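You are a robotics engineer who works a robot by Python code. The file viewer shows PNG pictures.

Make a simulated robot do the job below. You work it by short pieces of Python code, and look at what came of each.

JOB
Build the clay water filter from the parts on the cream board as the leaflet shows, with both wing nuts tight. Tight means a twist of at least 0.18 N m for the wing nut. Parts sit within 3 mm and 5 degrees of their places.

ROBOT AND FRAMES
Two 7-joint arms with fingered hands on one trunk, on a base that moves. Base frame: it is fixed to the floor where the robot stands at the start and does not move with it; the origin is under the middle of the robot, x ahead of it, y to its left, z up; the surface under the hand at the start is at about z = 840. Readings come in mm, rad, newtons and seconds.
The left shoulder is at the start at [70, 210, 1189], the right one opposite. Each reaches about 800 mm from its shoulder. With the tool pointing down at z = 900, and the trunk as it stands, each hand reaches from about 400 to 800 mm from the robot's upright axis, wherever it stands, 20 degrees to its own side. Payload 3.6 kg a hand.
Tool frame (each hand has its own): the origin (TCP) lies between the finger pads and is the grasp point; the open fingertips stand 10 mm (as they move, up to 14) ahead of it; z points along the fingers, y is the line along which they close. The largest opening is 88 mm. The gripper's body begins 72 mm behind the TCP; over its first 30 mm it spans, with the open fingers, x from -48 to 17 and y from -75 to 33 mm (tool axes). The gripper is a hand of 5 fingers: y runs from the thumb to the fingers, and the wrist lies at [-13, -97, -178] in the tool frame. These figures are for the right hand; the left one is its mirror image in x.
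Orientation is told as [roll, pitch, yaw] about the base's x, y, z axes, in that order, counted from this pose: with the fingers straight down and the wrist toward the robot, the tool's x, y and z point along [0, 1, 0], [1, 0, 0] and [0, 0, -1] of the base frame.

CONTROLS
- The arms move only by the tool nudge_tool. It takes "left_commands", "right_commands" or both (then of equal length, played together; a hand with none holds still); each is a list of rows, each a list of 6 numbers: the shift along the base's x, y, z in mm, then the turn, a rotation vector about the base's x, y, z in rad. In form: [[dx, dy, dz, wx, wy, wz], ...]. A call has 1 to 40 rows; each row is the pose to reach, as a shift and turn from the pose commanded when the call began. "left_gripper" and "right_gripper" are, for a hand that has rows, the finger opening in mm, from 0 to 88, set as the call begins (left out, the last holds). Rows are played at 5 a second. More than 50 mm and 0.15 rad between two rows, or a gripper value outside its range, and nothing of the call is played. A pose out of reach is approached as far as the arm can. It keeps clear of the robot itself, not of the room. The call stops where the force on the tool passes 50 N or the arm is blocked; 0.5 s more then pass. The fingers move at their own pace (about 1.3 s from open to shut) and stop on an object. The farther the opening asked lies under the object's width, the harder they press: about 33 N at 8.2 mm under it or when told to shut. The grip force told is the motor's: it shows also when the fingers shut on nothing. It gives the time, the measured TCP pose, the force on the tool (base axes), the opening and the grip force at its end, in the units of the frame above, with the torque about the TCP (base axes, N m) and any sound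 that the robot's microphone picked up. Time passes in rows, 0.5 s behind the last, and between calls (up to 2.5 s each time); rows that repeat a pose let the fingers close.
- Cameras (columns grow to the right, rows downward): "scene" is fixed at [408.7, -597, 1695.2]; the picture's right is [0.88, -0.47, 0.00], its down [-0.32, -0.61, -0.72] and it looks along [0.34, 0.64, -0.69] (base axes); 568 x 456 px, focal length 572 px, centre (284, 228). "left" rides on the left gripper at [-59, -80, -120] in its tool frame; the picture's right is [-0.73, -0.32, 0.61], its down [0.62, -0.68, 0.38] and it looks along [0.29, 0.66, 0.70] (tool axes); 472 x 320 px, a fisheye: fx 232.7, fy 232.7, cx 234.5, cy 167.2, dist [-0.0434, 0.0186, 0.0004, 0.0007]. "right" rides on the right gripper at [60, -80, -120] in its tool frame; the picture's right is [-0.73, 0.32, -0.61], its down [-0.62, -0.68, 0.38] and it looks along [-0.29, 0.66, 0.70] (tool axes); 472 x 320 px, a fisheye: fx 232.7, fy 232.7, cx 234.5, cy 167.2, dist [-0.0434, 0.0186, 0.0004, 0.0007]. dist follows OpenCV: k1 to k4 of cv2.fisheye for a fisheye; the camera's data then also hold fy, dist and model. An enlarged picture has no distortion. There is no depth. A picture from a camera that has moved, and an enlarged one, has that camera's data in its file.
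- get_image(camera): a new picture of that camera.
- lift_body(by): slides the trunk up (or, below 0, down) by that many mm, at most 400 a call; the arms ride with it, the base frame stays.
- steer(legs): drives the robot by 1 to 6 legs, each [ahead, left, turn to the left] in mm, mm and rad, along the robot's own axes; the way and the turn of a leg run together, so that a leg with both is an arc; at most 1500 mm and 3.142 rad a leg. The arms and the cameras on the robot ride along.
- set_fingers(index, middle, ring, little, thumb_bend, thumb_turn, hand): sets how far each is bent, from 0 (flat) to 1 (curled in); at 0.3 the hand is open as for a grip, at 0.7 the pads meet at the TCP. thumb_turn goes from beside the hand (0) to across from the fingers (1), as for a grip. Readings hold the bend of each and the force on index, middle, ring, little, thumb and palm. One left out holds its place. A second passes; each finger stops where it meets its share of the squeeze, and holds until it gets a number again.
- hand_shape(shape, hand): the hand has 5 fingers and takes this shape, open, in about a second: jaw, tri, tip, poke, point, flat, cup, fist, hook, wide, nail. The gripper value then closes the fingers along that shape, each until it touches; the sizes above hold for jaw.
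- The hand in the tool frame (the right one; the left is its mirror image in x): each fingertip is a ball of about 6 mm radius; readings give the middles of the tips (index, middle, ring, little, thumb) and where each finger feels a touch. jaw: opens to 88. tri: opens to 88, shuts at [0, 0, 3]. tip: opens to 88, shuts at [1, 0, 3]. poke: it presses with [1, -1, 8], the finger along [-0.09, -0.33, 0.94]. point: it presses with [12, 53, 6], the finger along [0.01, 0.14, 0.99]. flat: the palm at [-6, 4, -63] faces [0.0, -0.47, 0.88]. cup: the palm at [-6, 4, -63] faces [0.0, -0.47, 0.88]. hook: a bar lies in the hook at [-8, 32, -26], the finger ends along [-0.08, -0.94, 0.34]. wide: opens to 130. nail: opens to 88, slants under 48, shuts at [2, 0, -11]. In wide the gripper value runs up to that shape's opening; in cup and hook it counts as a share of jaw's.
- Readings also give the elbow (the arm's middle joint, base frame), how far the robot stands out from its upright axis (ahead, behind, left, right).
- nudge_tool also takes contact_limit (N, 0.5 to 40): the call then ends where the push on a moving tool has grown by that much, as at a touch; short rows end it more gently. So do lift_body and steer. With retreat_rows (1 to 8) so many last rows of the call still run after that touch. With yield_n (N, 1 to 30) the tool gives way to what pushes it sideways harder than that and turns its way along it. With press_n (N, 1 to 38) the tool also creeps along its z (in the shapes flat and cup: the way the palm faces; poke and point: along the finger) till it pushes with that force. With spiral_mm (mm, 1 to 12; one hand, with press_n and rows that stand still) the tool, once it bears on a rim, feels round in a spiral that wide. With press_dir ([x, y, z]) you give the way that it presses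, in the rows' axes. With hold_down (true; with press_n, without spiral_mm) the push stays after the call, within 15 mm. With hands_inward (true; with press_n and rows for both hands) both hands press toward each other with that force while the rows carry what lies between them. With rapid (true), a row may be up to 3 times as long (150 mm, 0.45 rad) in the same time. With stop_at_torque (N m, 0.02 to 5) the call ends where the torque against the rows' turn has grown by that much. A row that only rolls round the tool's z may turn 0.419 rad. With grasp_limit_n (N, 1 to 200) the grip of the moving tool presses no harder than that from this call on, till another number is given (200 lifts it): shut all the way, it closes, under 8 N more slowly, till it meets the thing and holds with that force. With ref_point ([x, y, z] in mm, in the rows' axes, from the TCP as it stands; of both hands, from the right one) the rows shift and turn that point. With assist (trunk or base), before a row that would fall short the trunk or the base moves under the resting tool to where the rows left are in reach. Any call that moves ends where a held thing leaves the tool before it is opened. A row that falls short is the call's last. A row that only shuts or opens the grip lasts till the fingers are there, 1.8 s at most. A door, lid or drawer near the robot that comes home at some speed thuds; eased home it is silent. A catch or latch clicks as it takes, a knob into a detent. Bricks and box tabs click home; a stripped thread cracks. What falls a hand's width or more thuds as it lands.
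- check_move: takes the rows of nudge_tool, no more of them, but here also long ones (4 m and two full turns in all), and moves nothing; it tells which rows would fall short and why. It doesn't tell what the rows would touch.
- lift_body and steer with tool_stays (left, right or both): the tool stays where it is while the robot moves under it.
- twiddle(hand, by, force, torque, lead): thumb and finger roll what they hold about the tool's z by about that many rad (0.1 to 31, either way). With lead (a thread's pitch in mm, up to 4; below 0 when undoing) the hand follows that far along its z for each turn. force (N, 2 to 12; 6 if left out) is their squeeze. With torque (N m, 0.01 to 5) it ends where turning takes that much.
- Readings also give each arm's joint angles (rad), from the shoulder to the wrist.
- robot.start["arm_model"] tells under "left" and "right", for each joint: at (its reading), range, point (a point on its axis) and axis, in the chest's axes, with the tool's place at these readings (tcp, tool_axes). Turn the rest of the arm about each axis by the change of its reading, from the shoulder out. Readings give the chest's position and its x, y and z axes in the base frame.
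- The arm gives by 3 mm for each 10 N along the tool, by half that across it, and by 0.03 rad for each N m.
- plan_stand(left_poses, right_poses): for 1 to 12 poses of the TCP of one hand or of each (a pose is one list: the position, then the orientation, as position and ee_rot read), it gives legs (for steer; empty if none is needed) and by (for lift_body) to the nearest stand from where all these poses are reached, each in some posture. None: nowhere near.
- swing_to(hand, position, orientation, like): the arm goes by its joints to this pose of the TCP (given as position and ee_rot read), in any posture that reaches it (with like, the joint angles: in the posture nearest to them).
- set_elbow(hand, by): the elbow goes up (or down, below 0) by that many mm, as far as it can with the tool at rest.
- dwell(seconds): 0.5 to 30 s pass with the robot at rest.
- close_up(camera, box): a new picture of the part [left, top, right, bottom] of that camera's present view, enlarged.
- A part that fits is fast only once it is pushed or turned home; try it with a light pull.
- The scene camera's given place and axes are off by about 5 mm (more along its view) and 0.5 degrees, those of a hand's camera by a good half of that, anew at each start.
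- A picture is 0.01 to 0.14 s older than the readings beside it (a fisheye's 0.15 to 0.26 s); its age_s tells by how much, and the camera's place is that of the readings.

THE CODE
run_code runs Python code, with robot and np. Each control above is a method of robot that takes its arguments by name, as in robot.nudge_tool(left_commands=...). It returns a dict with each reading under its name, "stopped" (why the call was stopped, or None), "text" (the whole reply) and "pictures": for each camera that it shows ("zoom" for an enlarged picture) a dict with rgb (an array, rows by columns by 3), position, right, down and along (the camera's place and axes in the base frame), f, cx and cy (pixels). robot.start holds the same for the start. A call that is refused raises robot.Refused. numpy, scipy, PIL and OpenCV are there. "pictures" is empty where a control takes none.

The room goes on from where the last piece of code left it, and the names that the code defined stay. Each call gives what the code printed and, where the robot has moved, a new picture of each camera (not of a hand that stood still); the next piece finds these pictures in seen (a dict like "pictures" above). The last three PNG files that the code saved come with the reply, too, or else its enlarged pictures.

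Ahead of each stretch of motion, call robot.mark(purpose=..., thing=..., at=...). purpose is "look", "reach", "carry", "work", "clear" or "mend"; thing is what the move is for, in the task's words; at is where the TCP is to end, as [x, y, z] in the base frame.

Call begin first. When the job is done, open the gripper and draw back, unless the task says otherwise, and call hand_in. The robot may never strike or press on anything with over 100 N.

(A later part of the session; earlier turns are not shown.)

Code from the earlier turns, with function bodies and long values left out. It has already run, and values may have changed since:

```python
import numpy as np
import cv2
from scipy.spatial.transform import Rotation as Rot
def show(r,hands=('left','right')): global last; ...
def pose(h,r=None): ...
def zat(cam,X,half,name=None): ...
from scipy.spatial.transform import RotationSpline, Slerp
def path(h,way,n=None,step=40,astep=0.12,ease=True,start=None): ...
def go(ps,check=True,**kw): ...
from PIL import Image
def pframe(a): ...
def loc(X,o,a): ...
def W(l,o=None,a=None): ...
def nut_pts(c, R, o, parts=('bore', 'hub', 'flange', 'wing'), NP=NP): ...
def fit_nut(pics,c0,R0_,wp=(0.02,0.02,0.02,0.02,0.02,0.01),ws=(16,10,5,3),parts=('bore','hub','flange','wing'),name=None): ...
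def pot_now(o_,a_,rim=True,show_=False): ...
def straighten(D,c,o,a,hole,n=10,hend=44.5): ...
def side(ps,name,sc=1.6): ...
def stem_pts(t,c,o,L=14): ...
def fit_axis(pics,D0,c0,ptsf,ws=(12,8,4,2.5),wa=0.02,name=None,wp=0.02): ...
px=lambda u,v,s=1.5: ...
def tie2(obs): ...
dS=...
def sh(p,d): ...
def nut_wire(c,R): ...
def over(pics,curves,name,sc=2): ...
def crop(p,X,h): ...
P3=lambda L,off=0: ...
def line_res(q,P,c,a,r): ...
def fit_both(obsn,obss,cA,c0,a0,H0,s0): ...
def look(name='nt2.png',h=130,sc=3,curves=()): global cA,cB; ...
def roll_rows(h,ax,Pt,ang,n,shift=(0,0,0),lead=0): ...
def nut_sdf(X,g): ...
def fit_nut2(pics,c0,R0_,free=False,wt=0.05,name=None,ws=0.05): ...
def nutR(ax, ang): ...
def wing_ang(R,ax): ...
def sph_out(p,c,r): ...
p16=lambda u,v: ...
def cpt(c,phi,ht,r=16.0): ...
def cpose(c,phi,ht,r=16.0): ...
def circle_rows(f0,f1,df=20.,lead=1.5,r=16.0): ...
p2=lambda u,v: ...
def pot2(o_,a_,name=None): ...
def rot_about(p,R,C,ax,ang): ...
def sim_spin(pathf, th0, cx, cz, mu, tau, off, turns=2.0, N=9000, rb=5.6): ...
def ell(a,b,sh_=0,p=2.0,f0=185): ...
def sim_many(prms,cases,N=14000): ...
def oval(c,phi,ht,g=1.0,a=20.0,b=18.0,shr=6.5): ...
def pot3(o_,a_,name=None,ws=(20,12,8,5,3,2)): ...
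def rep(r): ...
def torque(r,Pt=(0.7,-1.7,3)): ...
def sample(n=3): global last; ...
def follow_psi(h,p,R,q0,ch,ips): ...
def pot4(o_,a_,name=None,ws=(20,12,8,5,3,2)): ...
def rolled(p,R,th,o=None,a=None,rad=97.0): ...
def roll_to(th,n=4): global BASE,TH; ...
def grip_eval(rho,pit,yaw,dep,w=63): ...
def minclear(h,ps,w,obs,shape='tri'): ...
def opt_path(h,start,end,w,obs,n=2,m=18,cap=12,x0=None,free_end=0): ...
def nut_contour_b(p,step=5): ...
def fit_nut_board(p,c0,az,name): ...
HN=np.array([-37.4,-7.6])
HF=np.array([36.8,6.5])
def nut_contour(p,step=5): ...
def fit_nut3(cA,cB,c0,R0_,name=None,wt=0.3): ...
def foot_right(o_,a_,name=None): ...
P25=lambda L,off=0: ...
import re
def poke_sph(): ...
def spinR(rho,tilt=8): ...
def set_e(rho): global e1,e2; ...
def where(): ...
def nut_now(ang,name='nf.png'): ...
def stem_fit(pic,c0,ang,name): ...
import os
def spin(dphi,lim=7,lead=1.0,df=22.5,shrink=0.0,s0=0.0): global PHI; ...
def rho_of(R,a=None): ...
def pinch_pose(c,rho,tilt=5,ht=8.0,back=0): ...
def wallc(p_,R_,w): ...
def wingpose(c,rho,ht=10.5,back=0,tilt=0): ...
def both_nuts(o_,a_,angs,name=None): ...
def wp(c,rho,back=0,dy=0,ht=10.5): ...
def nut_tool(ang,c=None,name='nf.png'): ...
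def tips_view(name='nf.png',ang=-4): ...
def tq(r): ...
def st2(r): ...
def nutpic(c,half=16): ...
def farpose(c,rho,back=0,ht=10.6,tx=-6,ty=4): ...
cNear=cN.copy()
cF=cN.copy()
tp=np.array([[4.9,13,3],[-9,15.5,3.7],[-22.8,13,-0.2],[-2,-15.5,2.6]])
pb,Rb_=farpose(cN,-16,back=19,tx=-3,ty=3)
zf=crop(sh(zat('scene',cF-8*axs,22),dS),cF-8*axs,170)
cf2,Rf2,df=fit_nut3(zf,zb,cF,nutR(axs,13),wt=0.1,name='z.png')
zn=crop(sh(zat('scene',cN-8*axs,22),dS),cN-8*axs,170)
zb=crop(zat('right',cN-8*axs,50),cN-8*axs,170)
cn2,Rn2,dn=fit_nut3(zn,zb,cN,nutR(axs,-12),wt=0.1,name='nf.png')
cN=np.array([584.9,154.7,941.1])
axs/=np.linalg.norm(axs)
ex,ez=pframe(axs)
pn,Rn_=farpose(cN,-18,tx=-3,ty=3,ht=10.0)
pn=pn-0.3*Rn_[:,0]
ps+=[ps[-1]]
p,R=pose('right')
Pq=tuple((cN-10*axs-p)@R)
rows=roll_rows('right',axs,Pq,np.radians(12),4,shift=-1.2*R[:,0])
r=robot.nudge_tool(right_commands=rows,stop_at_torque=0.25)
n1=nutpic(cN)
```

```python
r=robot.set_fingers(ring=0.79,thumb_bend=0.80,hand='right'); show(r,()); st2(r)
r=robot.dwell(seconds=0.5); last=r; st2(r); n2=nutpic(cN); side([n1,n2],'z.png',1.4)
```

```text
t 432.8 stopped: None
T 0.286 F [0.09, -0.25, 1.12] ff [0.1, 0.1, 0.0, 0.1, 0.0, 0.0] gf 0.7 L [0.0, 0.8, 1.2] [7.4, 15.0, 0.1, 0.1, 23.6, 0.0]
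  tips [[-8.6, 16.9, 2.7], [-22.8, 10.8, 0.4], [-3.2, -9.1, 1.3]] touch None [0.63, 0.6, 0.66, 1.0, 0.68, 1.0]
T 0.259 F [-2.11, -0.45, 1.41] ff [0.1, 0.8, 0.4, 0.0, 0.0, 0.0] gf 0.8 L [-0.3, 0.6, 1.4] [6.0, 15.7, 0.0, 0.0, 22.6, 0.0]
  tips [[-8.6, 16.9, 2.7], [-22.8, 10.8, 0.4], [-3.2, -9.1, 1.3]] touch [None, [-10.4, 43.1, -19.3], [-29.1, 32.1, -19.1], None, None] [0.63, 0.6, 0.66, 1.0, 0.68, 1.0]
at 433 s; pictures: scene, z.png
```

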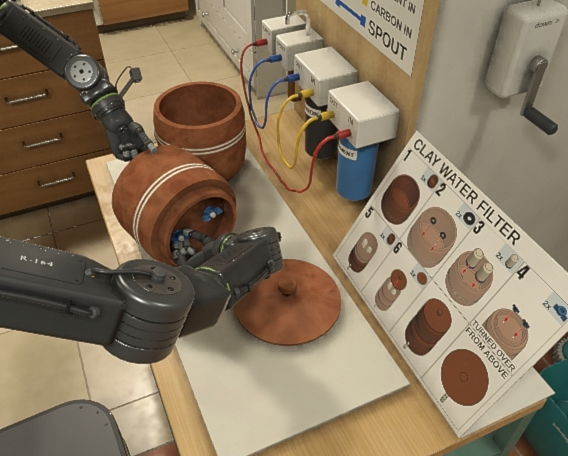

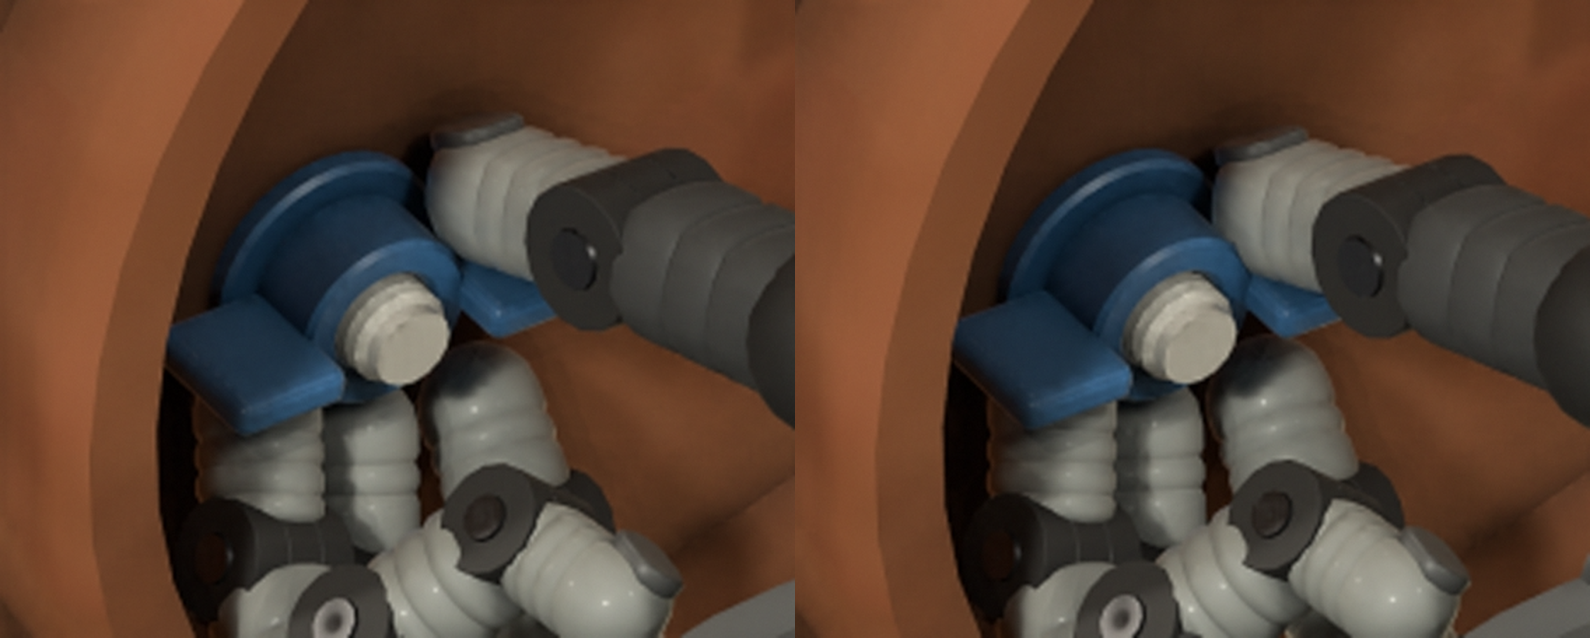

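```python
r=robot.set_fingers(ring=0.83,thumb_bend=0.84,hand='right'); show(r,()); st2(r)
r=robot.dwell(seconds=0.5); last=r; st2(r); n3=nutpic(cN); nf_=nutpic(cF); side([n2,n3,nf_],'z.png',1.0)
```

```text
t 434.6 stopped: None
T 0.373 F [-1.01, -0.6, 2.08] ff [0.1, 0.0, 1.8, 0.1, 0.1, 0.0] gf 1.3 L [-1.3, -0.1, 0.8] [6.5, 15.6, 0.0, 0.0, 23.2, 0.1]
  tips [[-8.6, 16.9, 2.7], [-24.1, 11.6, 0.0], [-4.3, -7.9, 2.1]] touch [None, None, [-30.6, 32.1, -18.6], None, None] [0.63, 0.6, 0.66, 1.0, 0.68, 1.0]
T 0.38 F [0.5, -0.17, 2.17] ff [0.0, 0.1, 1.9, 0.0, 0.0, 0.1] gf 0.3 L [-0.7, -0.7, 1.3] [5.3, 16.1, 0.0, 0.1, 22.6, 0.0]
  tips [[-8.6, 16.9, 2.7], [-24.1, 11.6, 0.0], [-4.3, -7.9, 2.1]] touch [None, None, [-30.6, 32.7, -18.8], None, None] [0.63, 0.6, 0.66, 1.0, 0.68, 1.0]
at 435 s; pictures: scene, left, z.png
```

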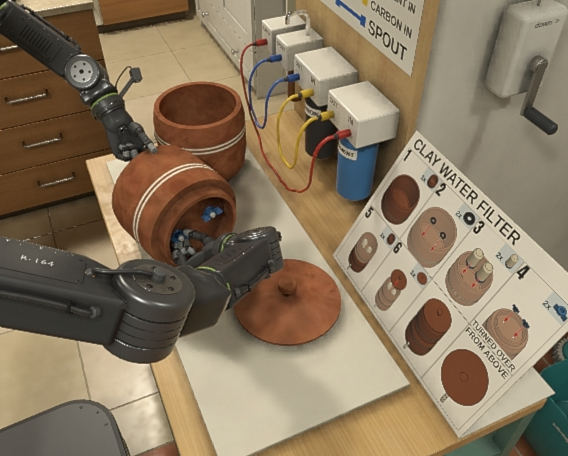

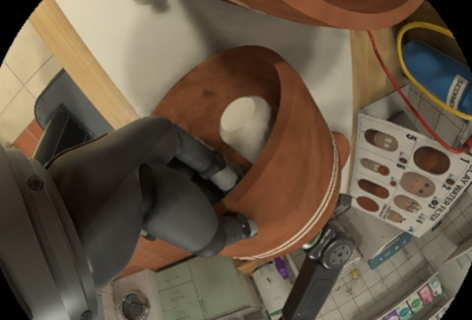

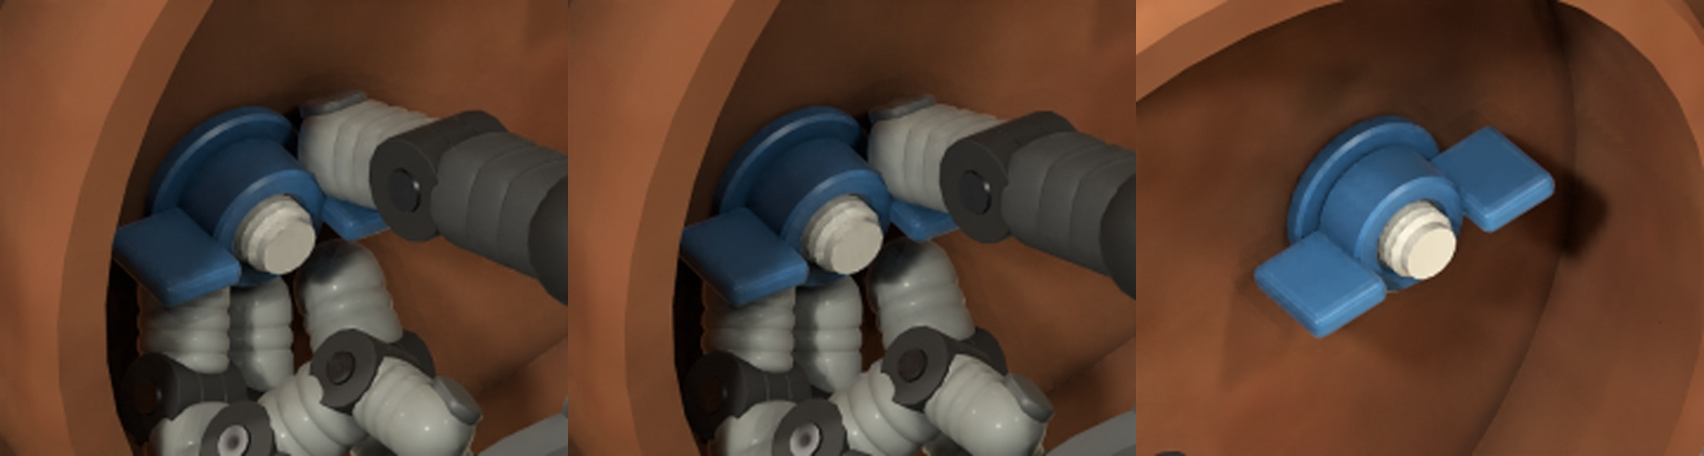

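```python
import glob
fs=sorted(glob.glob('*_zoom.png'),key=lambda f:int(f.split('_')[0])); print(len(fs),fs[-70:])
ims=[cv2.resize(np.array(Image.open(f).convert('RGB')),(200,170)) for f in fs[-48:]]
for im,f in zip(ims,fs[-48:]): cv2.putText(im,f.split('_')[0],(3,15),0,0.55,(255,255,0),2)
Image.fromarray(np.concatenate([np.concatenate(ims[i*8:i*8+8],1) for i in range(6)],0)).save('sheet.png')
```

```text
0 []
Traceback (most recent call last):
  File "code308", line 5, in <module>
    Image.fromarray(np.concatenate([np.concatenate(ims[i*8:i*8+8],1) for i in range(6)],0)).save('sheet.png')
                                    ~~~~~~~~~~~~~~^^^^^^^^^^^^^^^^^^
ValueError: need at least one array to concatenate
at 435 s; pictures: none, as the robot has not moved
```

```python
print(os.getcwd(),os.listdir('.')[-20:])
print([k for k in nf_ if k!='rgb'])
cand=[]
for k,v in list(globals().items()):
    vs=[(k,v)] if isinstance(v,dict) else ([(k+str(i),u) for i,u in enumerate(v)] if isinstance(v,(list,tuple)) and len(v)<6 else [])
    for kk,u in vs:
        if isinstance(u,dict) and 'rgb' in u and u.get('cam')=='scene': cand.append((kk,round(u['f']),np.asarray(u['rgb']).shape))
print(cand)
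```

```text
/workdir/runs/start0 ['zA.png', 'ball.png', '.shown', 's1.png', 'd.png', 'l.png', 'z.png', 'fr.png', 'printed.txt', 'zB.png', 'b0.png', 'zr.png', 'pics', 'nt.png', 'zl.png', 'zs.png', 'cd.png', 'st.png', 'zc.png', 'b.png']
['position', 'right', 'down', 'along', 'f', 'cx', 'cy', 'age_s', 'cam']
[('z', 2898, (456, 568, 3)), ('A', 1737, (456, 568, 3)), ('A2', 2005, (456, 568, 3)), ('q', 4641, (400, 400, 3)), ('P1', 2086, (456, 568, 3)), ('P2', 2210, (456, 568, 3)), ('D3', 3420, (456, 568, 3)), ('E1', 2599, (456, 568, 3)), ('_0', 5907, (300, 300, 3)), ('F1', 2599, (456, 568, 3)), ('F2', 3420, (456, 568, 3)), ('F3', 2329, (456, 568, 3)), ('G1', 1373, (456, 568, 3)), ('H1', 572, (456, 568, 3)), ('M4', 1737, (456, 568, 3)), ('M6', 2166, (456, 568, 3)), ('Q1', 1630, (456, 568, 3)), ('W2', 2173, (456, 568, 3)), ('G5', 2608, (456, 568, 3)), ('V1', 1805, (456, 568, 3)), ('zs', 4641, (400, 400, 3)), ('X2', 3432, (456, 568, 3)), ('Y1', 3432, (456, 568, 3)), ('Q5', 2499, (456, 568, 3)), ('Q5b', 2499, (456, 568, 3)), ('Q5c', 2499, (456, 568, 3)), ('zf', 5907, (340, 340, 3)), ('zn', 5907, (340, 340, 3)), ('zs1', 6497, (456, 568, 3)), ('zn1', 6497, (456, 568, 3)), ('zn1s', 6497, (456, 568, 3)), ('cA', 6497, (260, 260, 3)), ('cA2', 6497, (300, 300, 3)), ('pp0', 6497, (300, 300, 3)), ('pp20', 6497, (400, 400, 3)), ('pc', 6497, (260, 260, 3)), ('n2', 8122, (456, 568, 3)), ('za', 4641, (400, 400, 3)), ('n0', 8122, (456, 568, 3)), ('n1', 8122, (456, 568, 3)), ('n3', 8122, (456, 568, 3)), ('nf_', 8122, (456, 568, 3))]
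at 435 s; pictures: none, as the robot has not moved
```

```python
fs=sorted([f for f in os.listdir('pics') if f.endswith('.png')],key=lambda f:int(re.match(r'\d+',f).group()) if re.match(r'\d+',f) else -1); print(len(fs),fs[-12:])
fz=[f for f in fs if 'zoom' in f][-48:]
if len(fz)==48:
    ims=[cv2.resize(np.array(Image.open('pics/'+f).convert('RGB')),(200,170)) for f in fz]
    for im,f in zip(ims,fz): cv2.putText(im,f.split('_')[0],(3,15),0,0.55,(255,255,0),2)
    Image.fromarray(np.concatenate([np.concatenate(ims[i*8:i*8+8],1) for i in range(6)],0)).save('sheet.png')
```

```text
1321 ['1305_scene.png', '1306_zoom.png', '1307_scene.png', '1307_right.png', '1307_left.png', '1310_scene.png', '1311_zoom.png', '1312_scene.png', '1313_zoom.png', '1314_scene.png', '1314_right.png', '1314_left.png']
at 435 s; pictures: sheet.png
```

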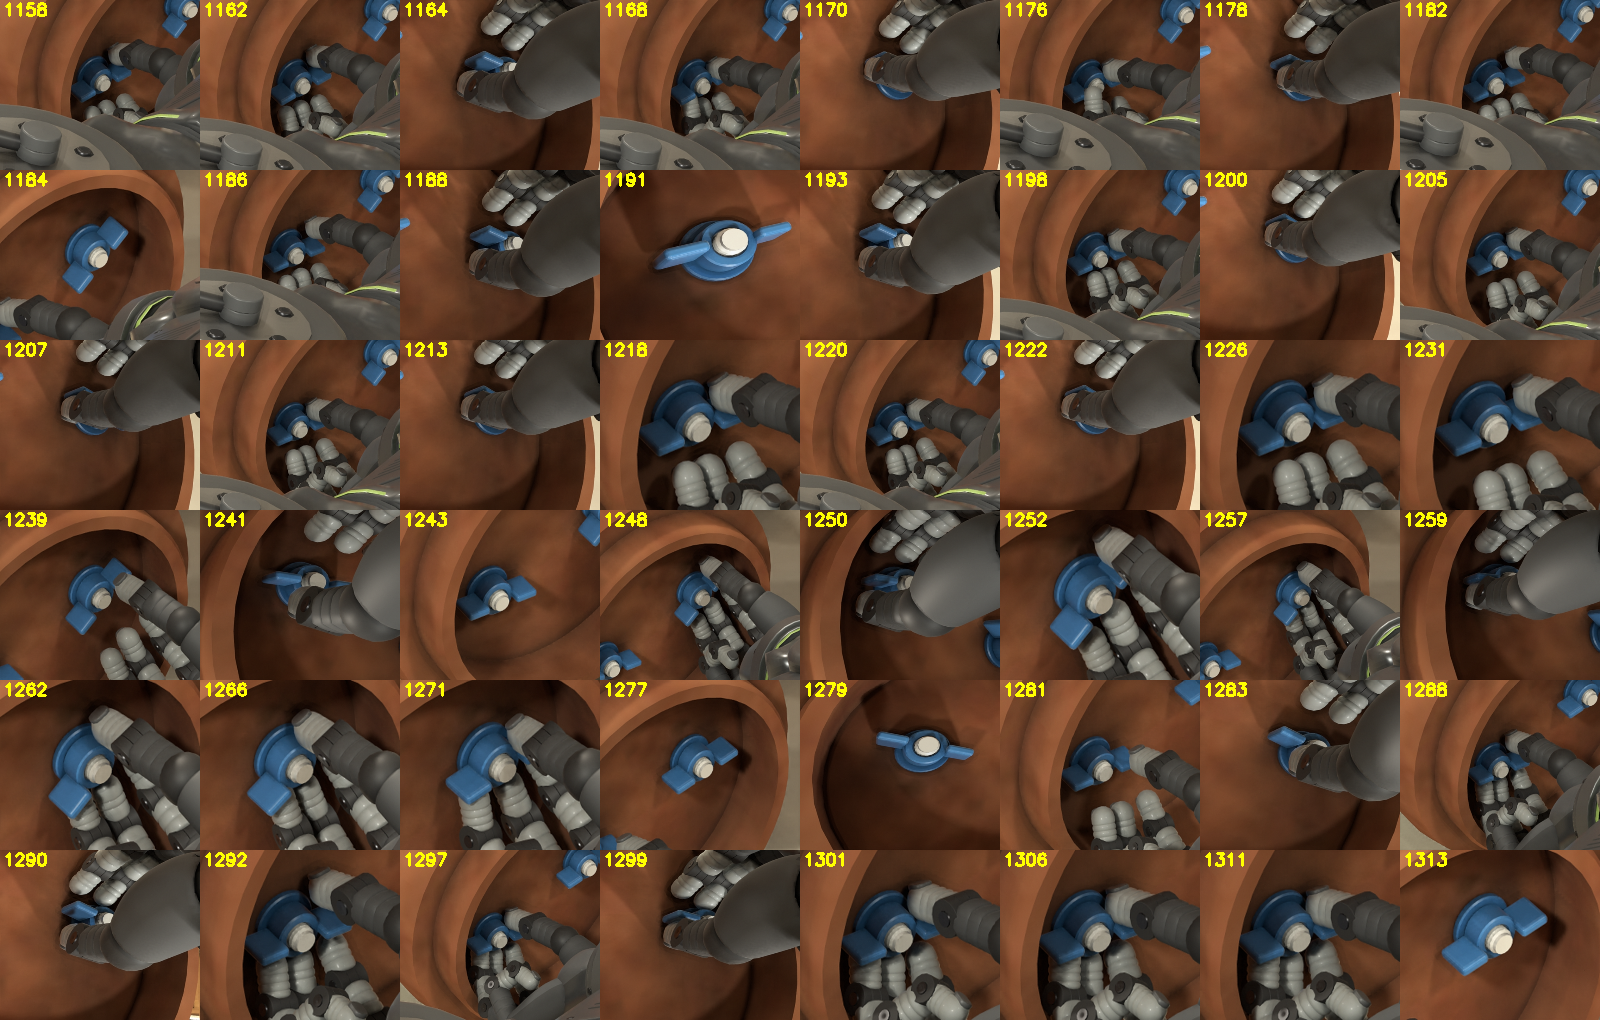

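```python
def stemcrop(n,half):
    a=np.array(Image.open('pics/%d_zoom.png'%n).convert('RGB')).astype(int); H_w=a.shape
    m=((a.min(2)>120)&(a[...,0]-a[...,2]>8)&(a[...,0]-a[...,2]<45)).astype(np.uint8); k,lab,stt,cen=cv2.connectedComponentsWithStats(m)
    i=min(range(1,k),key=lambda j:np.hypot(cen[j][0]-H_w[1]/2,cen[j][1]-H_w[0]/2-15)+(0 if stt[j][4]>300 else 999)); u,v=map(int,cen[i])
    c=a[v-half:v+half,u-half:u+half].astype(float); c=np.clip((c-60)/(np.percentile(c,99)-60),0,1)*255
    return cv2.resize(c.astype(np.uint8),(390,390),interpolation=cv2.INTER_CUBIC)
r1=np.concatenate([stemcrop(1184,40),stemcrop(1277,40),stemcrop(1313,55),stemcrop(1243,40)],1)
r2=np.concatenate([stemcrop(1252,55),stemcrop(1262,55),stemcrop(1266,55),stemcrop(1271,55)],1)
Image.fromarray(np.concatenate([r1,r2],0)).save('sheet.png')
```

```text
at 435 s; pictures: sheet.png
```

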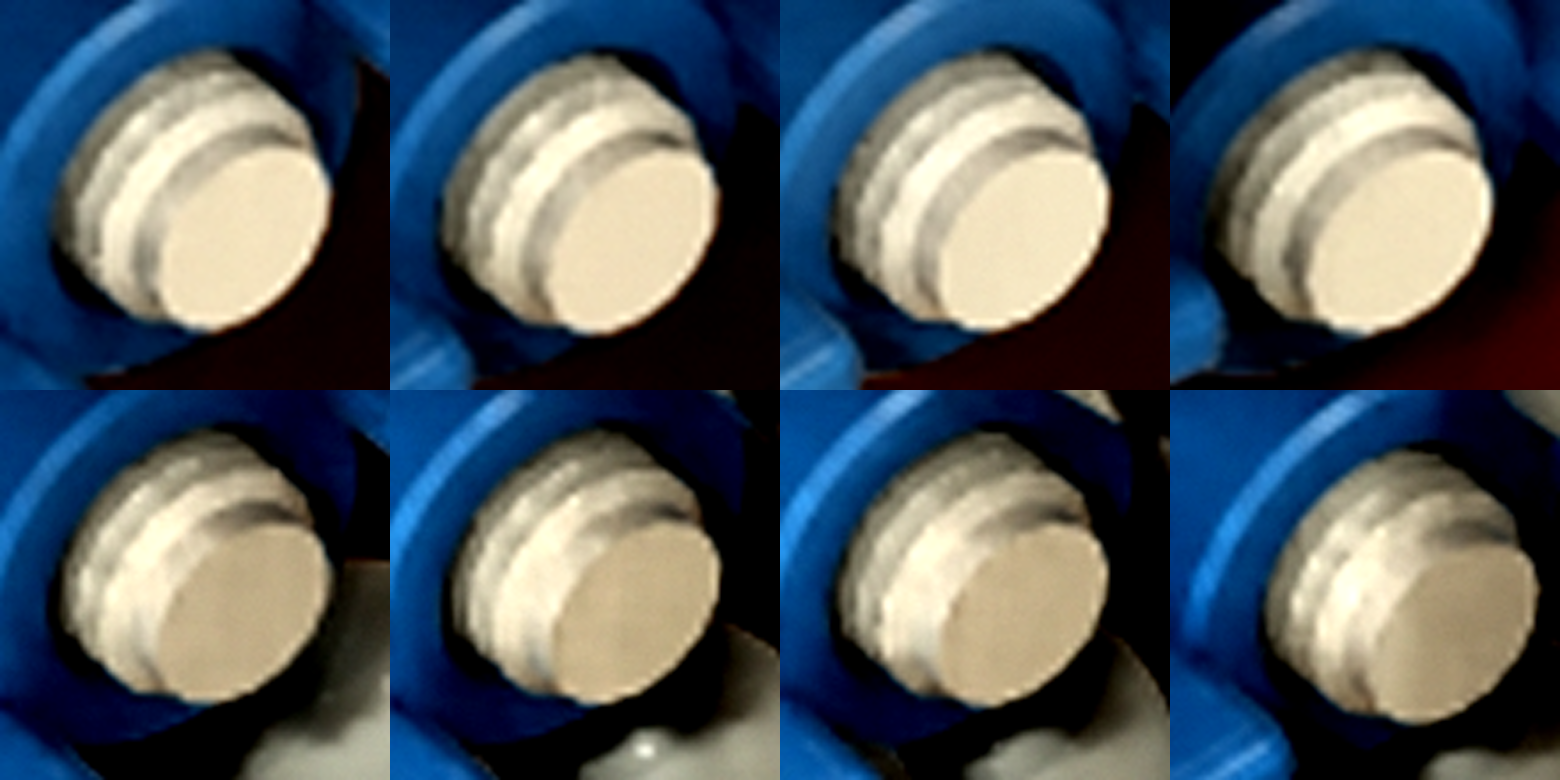

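```python
o6=cN-(W([*HN,30.3],np.zeros(3),axs)); print(o6)
Xd=W([*HF,130],o6,axs); k0=zat('left',Xd,40)
a=np.asarray(k0['rgb']).astype(float); g=a.mean(2); hp=g-cv2.GaussianBlur(g,(0,0),25); hp=cv2.GaussianBlur(hp,(0,0),2)
side([k0,np.repeat(np.clip(128+hp*12,0,255).astype(np.uint8)[...,None],3,2)],'z.png',1.6)
```

```text
[628.7  134.69 948.58]
at 435 s; pictures: z.png
```

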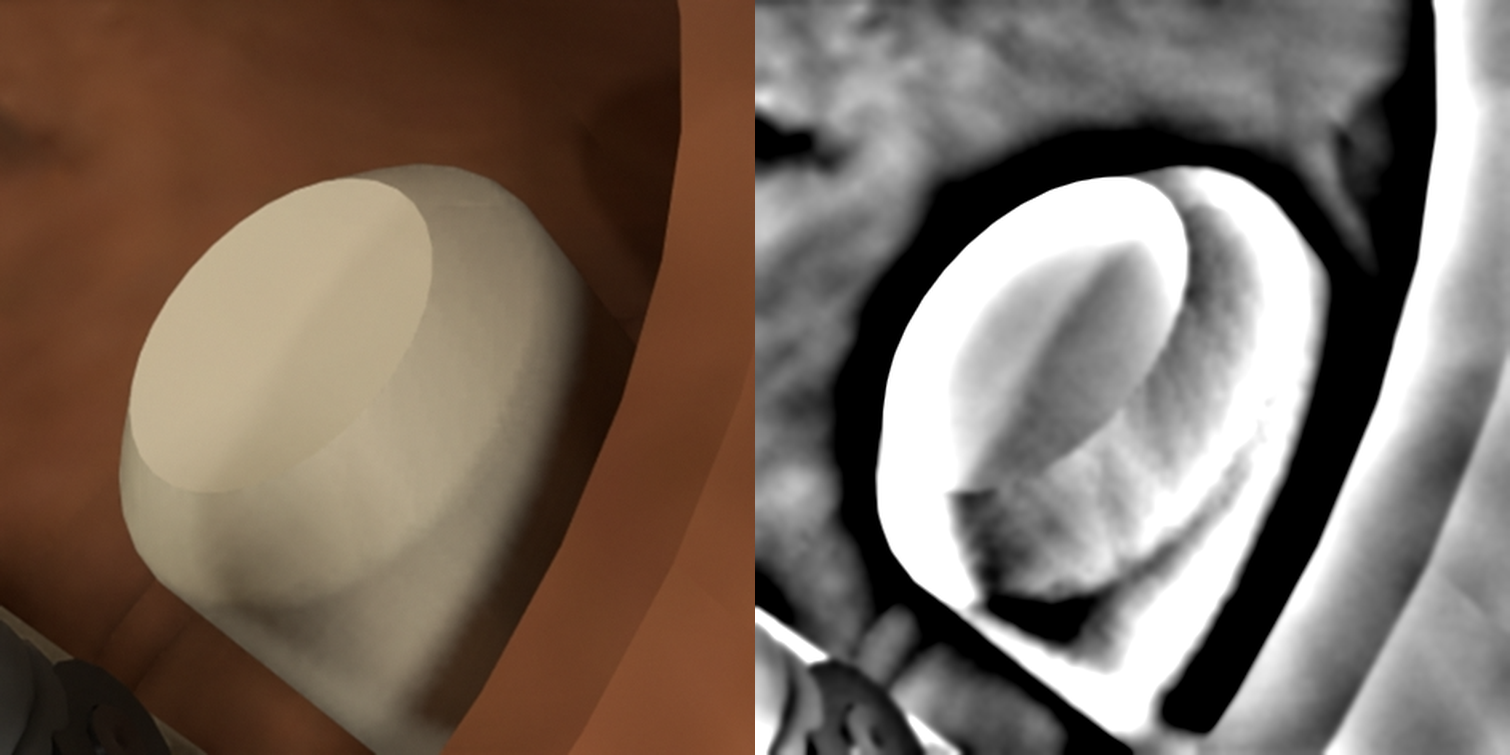

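```python
import json
im=Image.open('pics/1191_zoom.png'); print(im.info.keys()); print({k:str(v)[:400] for k,v in im.info.items()})
side([np.array(Image.open('pics/1191_zoom.png').convert('RGB'))[120:300,200:380],np.array(Image.open('pics/1279_zoom.png').convert('RGB'))[110:260,220:370]],'z.png',4.5)
```

```text
dict_keys([])
{}
at 435 s; pictures: z.png
```

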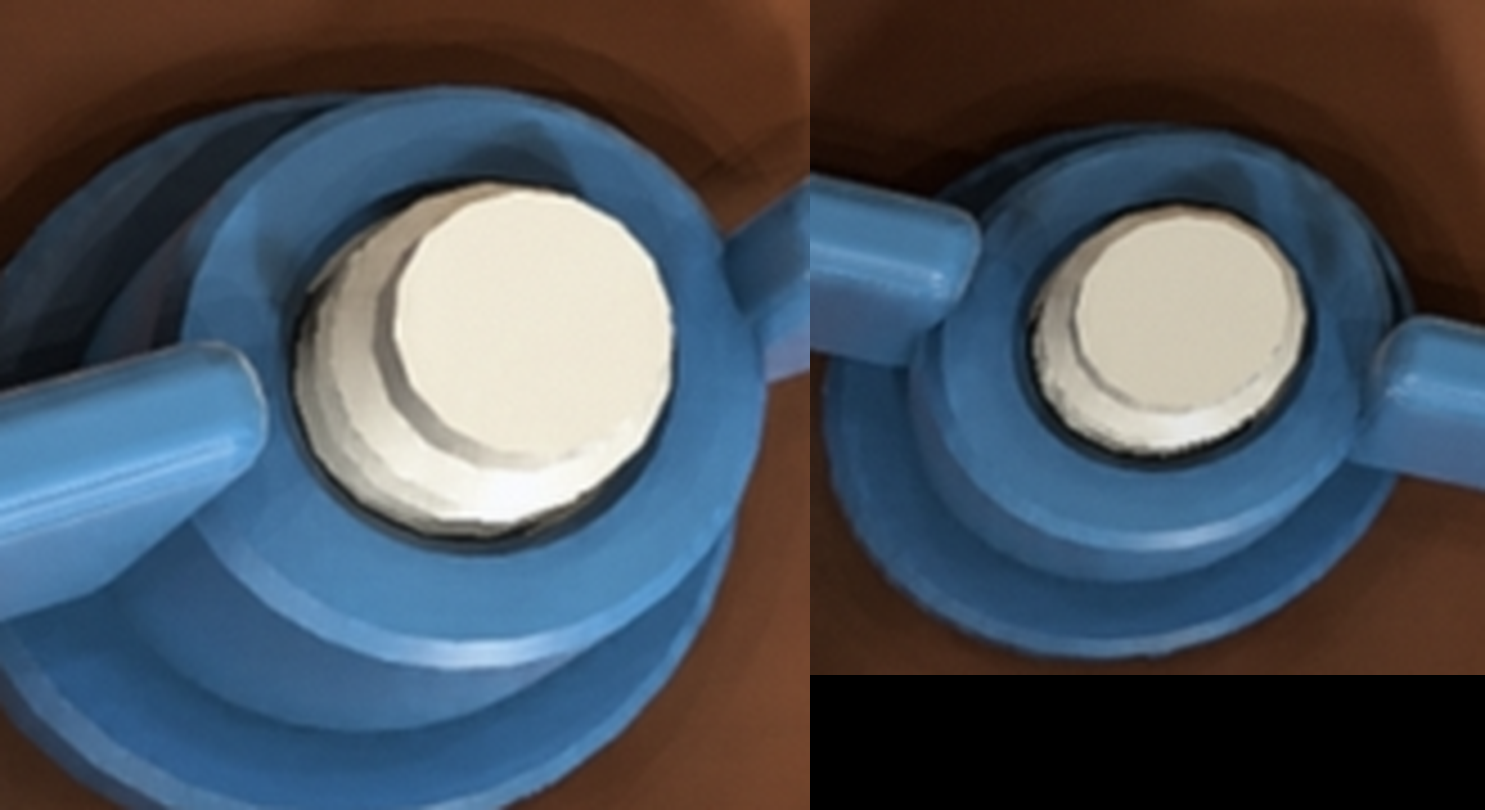

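```python
from scipy.ndimage import map_coordinates, gaussian_filter
def tip_phase(a,c0,r0):
    g=gaussian_filter(a.astype(float)[...,0],0.7); E=((c0[0],c0[1]),(2*r0[0],2*r0[1]),0.0)
    for w in (3.0,2.0,1.5):
        (u,v),(A_,B_),an=E; t=np.radians(np.arange(0,360,2.0)); ca_,sa=np.cos(np.radians(an)),np.sin(np.radians(an)); M=np.array([[ca_,-sa],[sa,ca_]])@np.diag([A_/2,B_/2])@np.array([[ca_,sa],[-sa,ca_]])
        D=np.stack([np.cos(t),np.sin(t)],1)@M.T; L=np.linalg.norm(D,axis=1); s=np.arange(-w,w+.01,0.1)
        P=np.array([u,v])+D[:,None]*(1+s[None,:,None]/L[:,None,None]); I=map_coordinates(g,[P[...,1],P[...,0]],order=3); G=-np.gradient(I,axis=1)*10
        k=G.argmax(1); ok=(G.max(1)>4)&(k>0)&(k<len(s)-1); Q=P[np.arange(len(t)),k]
        E=cv2.fitEllipse(Q[ok].astype(np.float32))
    N=(Q[ok]-[u,v])@np.linalg.inv(M).T; rr=np.hypot(*N.T); th=np.arctan2(N[:,1],N[:,0]); out=[]
    for n in (12,14,16,18,20):
        A=np.stack([np.cos(n*th),np.sin(n*th)]+[f(j*th) for j in range(1,6) for f in (np.cos,np.sin)]+[th*0+1],1); x=np.linalg.lstsq(A,rr,rcond=None)[0]; out.append((n,round(np.hypot(*x[:2]),4),round(np.degrees(np.arctan2(x[1],x[0]))/n%(360/n),1)))
    return out,M,ok.sum(),(u,v)
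def wing_dir(a,M,c):
    m=((a[...,2].astype(int)-a[...,0])>25); ys,xs=np.nonzero(m); N=(np.stack([xs,ys],1)-c)@np.linalg.inv(M).T; r_=np.hypot(*N.T); return N,r_
A1=np.array(Image.open('pics/1191_zoom.png').convert('RGB')); A2=np.array(Image.open('pics/1279_zoom.png').convert('RGB'))
o1=tip_phase(A1,(200+533/4.5,120+325/4.5),(30.5,29.5)); o2=tip_phase(A2,(220+(1184-810)/4.5,110+314/4.5),(24,21.5)); print(o1,o2)
def unwarp(a,o):
    M=o[1]/32; T=np.c_[M,np.array(o[3])-M@[300,300]]; return cv2.warpAffine(a,T,(600,600),flags=cv2.INTER_CUBIC|cv2.WARP_INVERSE_MAP)
U1,U2=unwarp(A1,o1),unwarp(A2,o2); side([U1,U2],'z.png',1.3)
```

```text
([(12, np.float64(0.0021), np.float64(25.3)), (14, np.float64(0.0012), np.float64(22.5)), (16, np.float64(0.0069), np.float64(16.6)), (18, np.float64(0.002), np.float64(5.6)), (20, np.float64(0.0008), np.float64(5.4))], array([[31.01,  0.76],
       [ 0.76, 29.35]]), np.int64(148), (318.21063232421875, 191.4877471923828)) ([(12, np.float64(0.0009), np.float64(21.6)), (14, np.float64(0.0023), np.float64(1.7)), (16, np.float64(0.0042), np.float64(21.6)), (18, np.float64(0.0011), np.float64(17.0)), (20, np.float64(0.0022), np.float64(12.4))], array([[25.4 ,  0.33],
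       [ 0.33, 22.61]]), np.int64(142), (304.27593994140625, 178.69163513183594))
at 435 s; pictures: z.png
```

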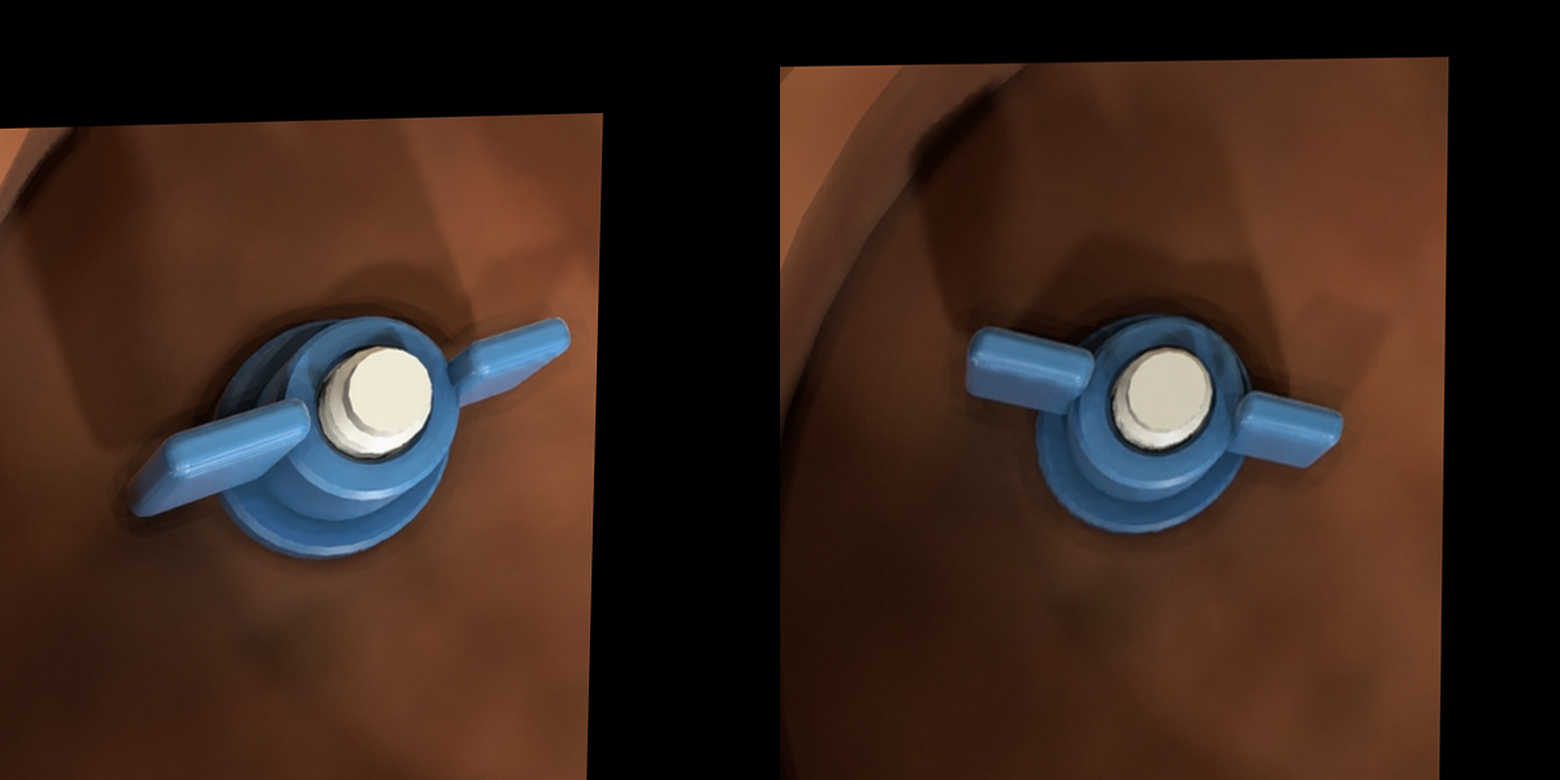

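```python
def analyse(a,show_=False):
    ai=a.astype(int); m=((ai.min(2)>150)).astype(np.uint8); m=cv2.morphologyEx(m,cv2.MORPH_OPEN,np.ones((9,9),np.uint8)); k,lab,stt,cen=cv2.connectedComponentsWithStats(m)
    cand=[j for j in range(1,k) if 600<stt[j][4]<20000]
    j=min(cand,key=lambda j:np.hypot(cen[j][0]-a.shape[1]/2,cen[j][1]-a.shape[0]/2)); ys,xs=np.nonzero(lab==j)
    # flat face: the most common brightness
    g=gaussian_filter(ai[...,0].astype(float),1.0); gm=np.hypot(*np.gradient(g)); flat=((gm<1.2)&(lab==j)).astype(np.uint8); k2,l2,s2,c2_=cv2.connectedComponentsWithStats(flat); j2=1+np.argmax(s2[1:,4]); r0=(s2[j2][2]/2+2.5,s2[j2][3]/2+2.5)
    o=tip_phase(a,(s2[j2][0]+s2[j2][2]/2-.5,s2[j2][1]+s2[j2][3]/2-.5),r0)
    U=unwarp(a,o).astype(float); bl=gaussian_filter(U[...,2]-U[...,0],0.8); best=[]
    for sgn in (1,-1):
        sc=[]
        for an in np.arange(-60,60,0.2):
            d=np.array([np.cos(np.radians(an)),np.sin(np.radians(an))]); n=np.array([d[1],-d[0]])*sgn; t=np.r_[np.arange(-140,-100,2),np.arange(100,130,2)]; of=np.arange(0,45,0.5)
            P=300+t[:,None,None]*d+of[None,:,None]*n; I=map_coordinates(bl,[P[...,1],P[...,0]],order=1).mean(0); G=-np.gradient(I); sc.append((G.max(),an,of[G.argmax()]))
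        best.append(max(sc))
    b=best[0]; ph=o[0][2]
    return round(b[1],1),round(b[0],1),ph[1],ph[2],round((ph[2]-b[1])%22.5,1),[t[1] for t in o[0]]
fz=[f for f in fs if 'zoom' in f]; sel=[f for f in fz if 1010<int(f.split('_')[0])<1156]
ims=[cv2.resize(np.array(Image.open('pics/'+f).convert('RGB')),(130,120)) for f in sel]
for im,f in zip(ims,sel): cv2.putText(im,f.split('_')[0],(3,15),0,0.5,(255,255,0),2)
ims+=[np.zeros_like(ims[0])]*(-len(ims)%12)
Image.fromarray(np.concatenate([np.concatenate(ims[i:i+12],1) for i in range(0,len(ims),12)],0)).save('sheet.png')
for n in (1148,1191,1279): print(n,analyse(np.array(Image.open('pics/%d_zoom.png'%n).convert('RGB'))))
for hf in (39,45,52):
    z=zat('right',cF-12*axs,hf); print('now',hf,analyse(np.asarray(z['rgb']).astype(np.uint8)))
```

```text
1148 (np.float64(-16.4), np.float64(8.0), np.float64(0.0061), np.float64(12.3), np.float64(6.2), [np.float64(0.0035), np.float64(0.0029), np.float64(0.0061), np.float64(0.0003), np.float64(0.0015)])
1191 (np.float64(-17.8), np.float64(9.6), np.float64(0.0055), np.float64(17.0), np.float64(12.3), [np.float64(0.0017), np.float64(0.0009), np.float64(0.0055), np.float64(0.0011), np.float64(0.0017)])
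1279 (np.float64(16.6), np.float64(6.8), np.float64(0.0065), np.float64(20.7), np.float64(4.1), [np.float64(0.0028), np.float64(0.0021), np.float64(0.0065), np.float64(0.0022), np.float64(0.0022)])
now 39 (np.float64(-0.8), np.float64(10.6), np.float64(0.0046), np.float64(6.1), np.float64(6.9), [np.float64(0.0019), np.float64(0.0017), np.float64(0.0046), np.float64(0.0022), np.float64(0.0015)])
now 45 (np.float64(-1.6), np.float64(9.0), np.float64(0.0056), np.float64(5.4), np.float64(7.0), [np.float64(0.0018), np.float64(0.0016), np.float64(0.0056), np.float64(0.001), np.float64(0.0019)])
now 52 (np.float64(-2.0), np.float64(8.3), np.float64(0.0057), np.float64(6.7), np.float64(8.7), [np.float64(0.0017), np.float64(0.0024), np.float64(0.0057), np.float64(0.0011), np.float64(0.0024)])
at 435 s; pictures: sheet.png
```

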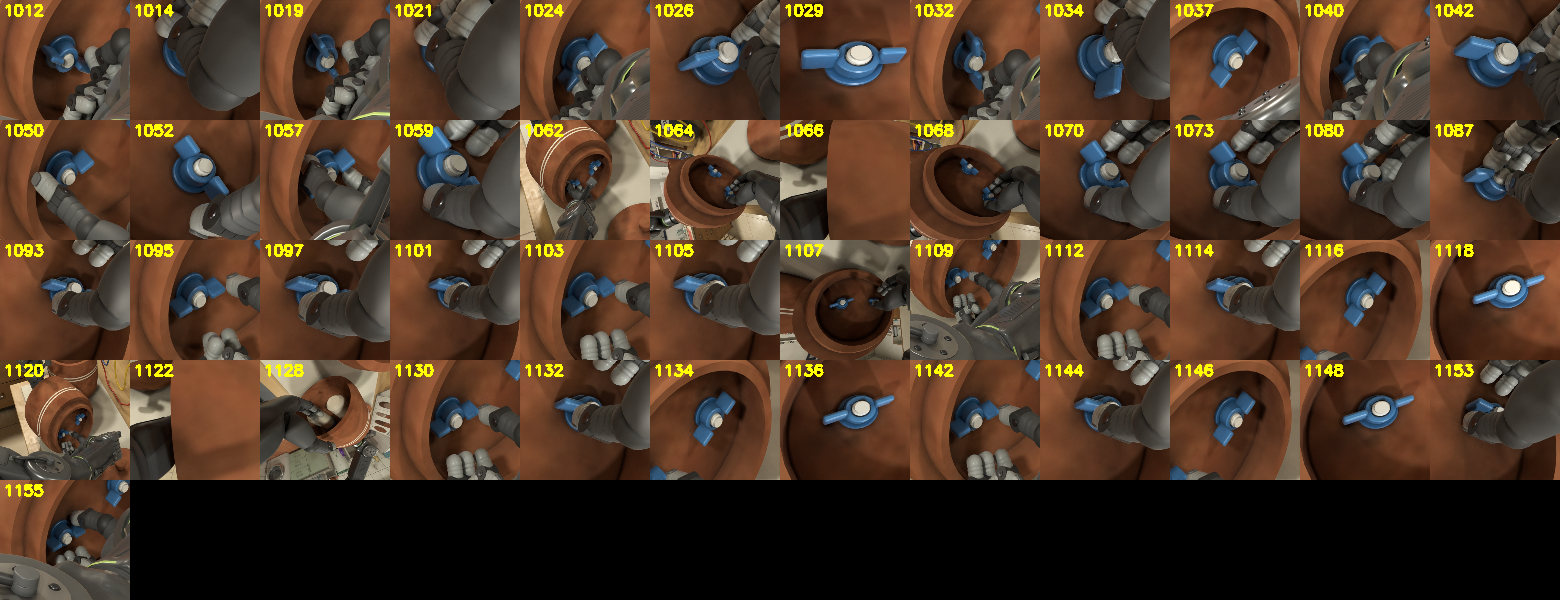

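```python
def analyse2(a):
    ai=a.astype(int); m=((ai.min(2)>150)).astype(np.uint8); m=cv2.morphologyEx(m,cv2.MORPH_OPEN,np.ones((9,9),np.uint8)); k,lab,stt,cen=cv2.connectedComponentsWithStats(m)
    j=min([j for j in range(1,k) if 600<stt[j][4]<20000],key=lambda j:np.hypot(cen[j][0]-a.shape[1]/2,cen[j][1]-a.shape[0]/2))
    g=gaussian_filter(ai[...,0].astype(float),1.0); gm=np.hypot(*np.gradient(g)); k2,l2,s2,c2_=cv2.connectedComponentsWithStats(((gm<1.2)&(lab==j)).astype(np.uint8)); j2=1+np.argmax(s2[1:,4])
    o=tip_phase(a,(s2[j2][0]+s2[j2][2]/2-.5,s2[j2][1]+s2[j2][3]/2-.5),(s2[j2][2]/2+2.5,s2[j2][3]/2+2.5))
    U=unwarp(a,o).astype(float); bl=gaussian_filter(U[...,2]-U[...,0],0.7); P=[]
    for xs in (range(165,205,2),range(385,415,2)):
        Q=[]
        for x in xs:
            c=bl[180:420,x]; i=np.argmax(c>15)
            if i>0: Q.append((x,180+i-1+(15-c[i-1])/(c[i]-c[i-1])))
        P.append(np.array(Q))
    sl=[np.degrees(np.arctan(np.polyfit(q[:,0],q[:,1],1)[0])) for q in P]; al=np.concatenate(P); an=np.degrees(np.arctan(np.polyfit(al[:,0],al[:,1],1)[0]))
    return 'wing %.1f (%.1f %.1f) amp %.4f phase %.1f rel %.1f'%(an,*sl,o[0][2][1],o[0][2][2],(o[0][2][2]-an)%22.5)
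for n in (1029,1118,1136,1148,1191,1279): print(n,analyse2(np.array(Image.open('pics/%d_zoom.png'%n).convert('RGB'))))
for hf in (39,42,45,48,52):
    z=zat('right',cF-12*axs,hf); print('now',hf,analyse2(np.asarray(z['rgb']).astype(np.uint8)))
```

```text
1029 wing -3.2 (-3.0 -2.8) amp 0.0073 phase 5.7 rel 8.9
1118 wing -15.1 (-25.9 -15.5) amp 0.0021 phase 16.1 rel 8.7
1136 wing -16.3 (-19.0 -16.1) amp 0.0067 phase 12.5 rel 6.3
1148 wing -15.8 (-28.3 -16.0) amp 0.0061 phase 12.3 rel 5.6
1191 wing -11.8 (-60.9 -17.3) amp 0.0055 phase 17.0 rel 6.3
1279 wing 16.8 (15.6 17.3) amp 0.0065 phase 20.7 rel 3.9
now 39 wing -0.5 (-7.0 -1.0) amp 0.0048 phase 6.1 rel 6.6
now 42 wing -0.3 (-6.6 -1.1) amp 0.0041 phase 6.1 rel 6.4
now 45 wing -1.2 (-2.2 -0.9) amp 0.0052 phase 5.5 rel 6.7
now 48 wing -1.7 (-6.1 -1.6) amp 0.0051 phase 6.9 rel 8.6
now 52 wing -1.7 (-4.2 -1.4) amp 0.0047 phase 7.0 rel 8.7
at 435 s; pictures: 1328_zoom.png, 1330_zoom.png, 1332_zoom.png
```

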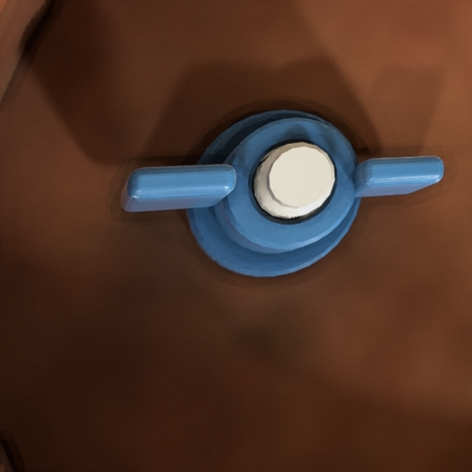

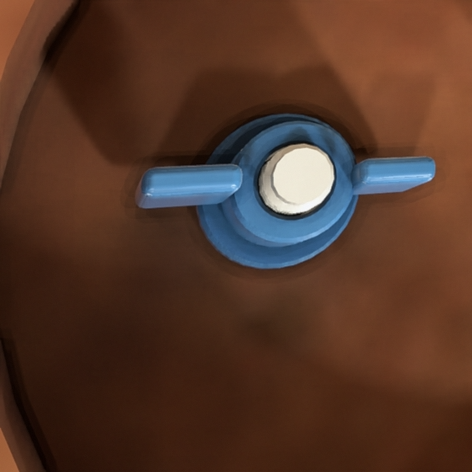

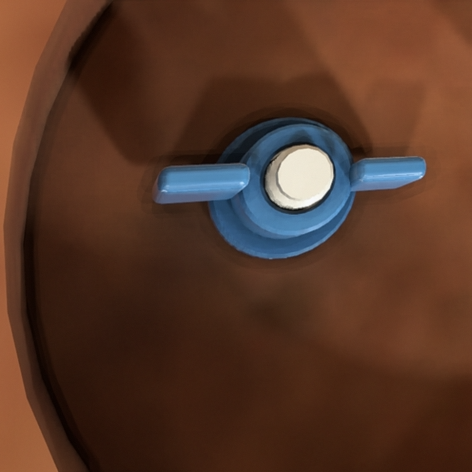

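```python
robot.mark(purpose='clear',thing='second wing nut',at=list(map(float,pose('right')[0]-20*axs)))
r=robot.set_fingers(ring=0.64,thumb_bend=0.62,hand='right'); show(r,('right',)); st2(r)
p,R=pose('right'); cNear=cN.copy(); cF=np.array([655.8,174.1,954.6]); cN=cF.copy()
pn,Rn_=farpose(cN,-6,tx=-5,ty=3,ht=10.0); pn=pn-0.5*Rn_[:,0]
ps=[(p-7*axs-1.5*R[:,1],R),(p-17*axs+3*ex,R)]
pb=pn-19*axs
ps+=path('right',[((ps[-1][0]+pb)/2-4*axs,Slerp([0,1],Rot.from_matrix([R,Rn_]))(0.5).as_matrix()),(pb,Rn_)],start=ps[-1],step=22,ease=False); ps+=[ps[-1]]
robot.mark(purpose='reach',thing='first wing nut',at=list(map(float,pn)))
r=go({'right':ps}); st2(r)
zf=crop(sh(zat('scene',cF-8*axs,22),dS),cF-8*axs,170); zb=crop(zat('right',cF-8*axs,50),cF-8*axs,170)
cf2,Rf2,df=fit_nut3(zf,zb,cF,nutR(axs,4),wt=0.1,name='z.png'); print(cf2,cf2-df,Rf2[:,2],wing_ang(Rf2,axs))
zn=crop(sh(zat('scene',cNear-8*axs,22),dS),cNear-8*axs,170); cn_,Rn2,_,_=fit_nut2([zn],cNear,nutR(axs,-14),wt=0.1,ws=0.3,name='nf.png'); print(cn_,Rn2[:,2],wing_ang(Rn2,axs))
```

```text
t 436.5 stopped: None
right pos [597.4, 147.0, 936.1] rot [-1.621, 1.039, -2.997] F [0.3, -0.4, -1.2] M [0.01, -0.02, 0.02] w 15.1 gf 0.8
   q [1.11, 0.478, -1.698, 1.098, 2.489, -1.213, 1.831] ff [0.1, 0.0, 2.0, 0.1, 0.1, 0.0]
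T 0.01 F [0.53, -0.18, -1.36] ff [0.1, 0.0, 2.0, 0.1, 0.1, 0.0] gf 0.8 L [-1.2, 0.3, 1.3] [5.7, 16.4, 0.0, 0.1, 22.9, 0.1]
  tips [[-8.6, 16.9, 2.7], [-25.0, 11.5, 0.9], [-4.1, -15.0, 2.5]] touch [None, None, [-26.6, 8.1, 1.8], None, None] [0.63, 0.6, 0.65, 1.0, 0.61, 1.0]
t 438.4 stopped: None
right pos [674.6, 147.8, 951.2] rot [-2.228, 1.434, 2.678] F [0.6, 0.2, 0.4] M [0.04, -0.01, -0.03] w 15.1 gf 0.2
   q [1.103, 0.394, -1.571, 0.869, 2.463, -1.152, 1.454] ff [0.0, 0.1, 0.0, 0.0, 0.0, 0.0]
TEXT: right joints allow a turn about the tool's z of: [0.175, -2.094]
T 0.027 F [0.6, 0.2, 0.4] ff [0.0, 0.1, 0.0, 0.0, 0.0, 0.0] gf 0.2 L [-0.4, 0.7, 1.1] [5.5, 16.1, 0.0, 0.1, 23.0, 0.1]
  tips [[-8.6, 16.9, 2.7], [-22.8, 13.3, -0.3], [-4.1, -15.0, 2.5]] touch None [0.63, 0.6, 0.64, 1.0, 0.61, 1.0]
nut: inliers 63 of 63 x [-1.41 -0.67 -0.45  0.39 -0.61  0.26  0.  ]
nut: inliers 168 of 168 x [ 0.56 -0.41 -1.   -0.21  0.26 -0.19  0.  ]
rays 53 deg; tie [-0.2 -0.4 -0.5] along right ray -0.0
[654.32 174.18 953.78] [654.54 174.58 954.27] [ 0.23 -0.97 -0.02] 4.470745442554546
nut: inliers 157 of 165 x [ 1.92 -4.32 -5.51 -0.05 -0.06  0.27  0.  ]
[584.31 160.26 936.46] [ 0.25 -0.97 -0.  ] 166.7717236073691
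at 438 s; pictures: scene, right, z.png, nf.png
```

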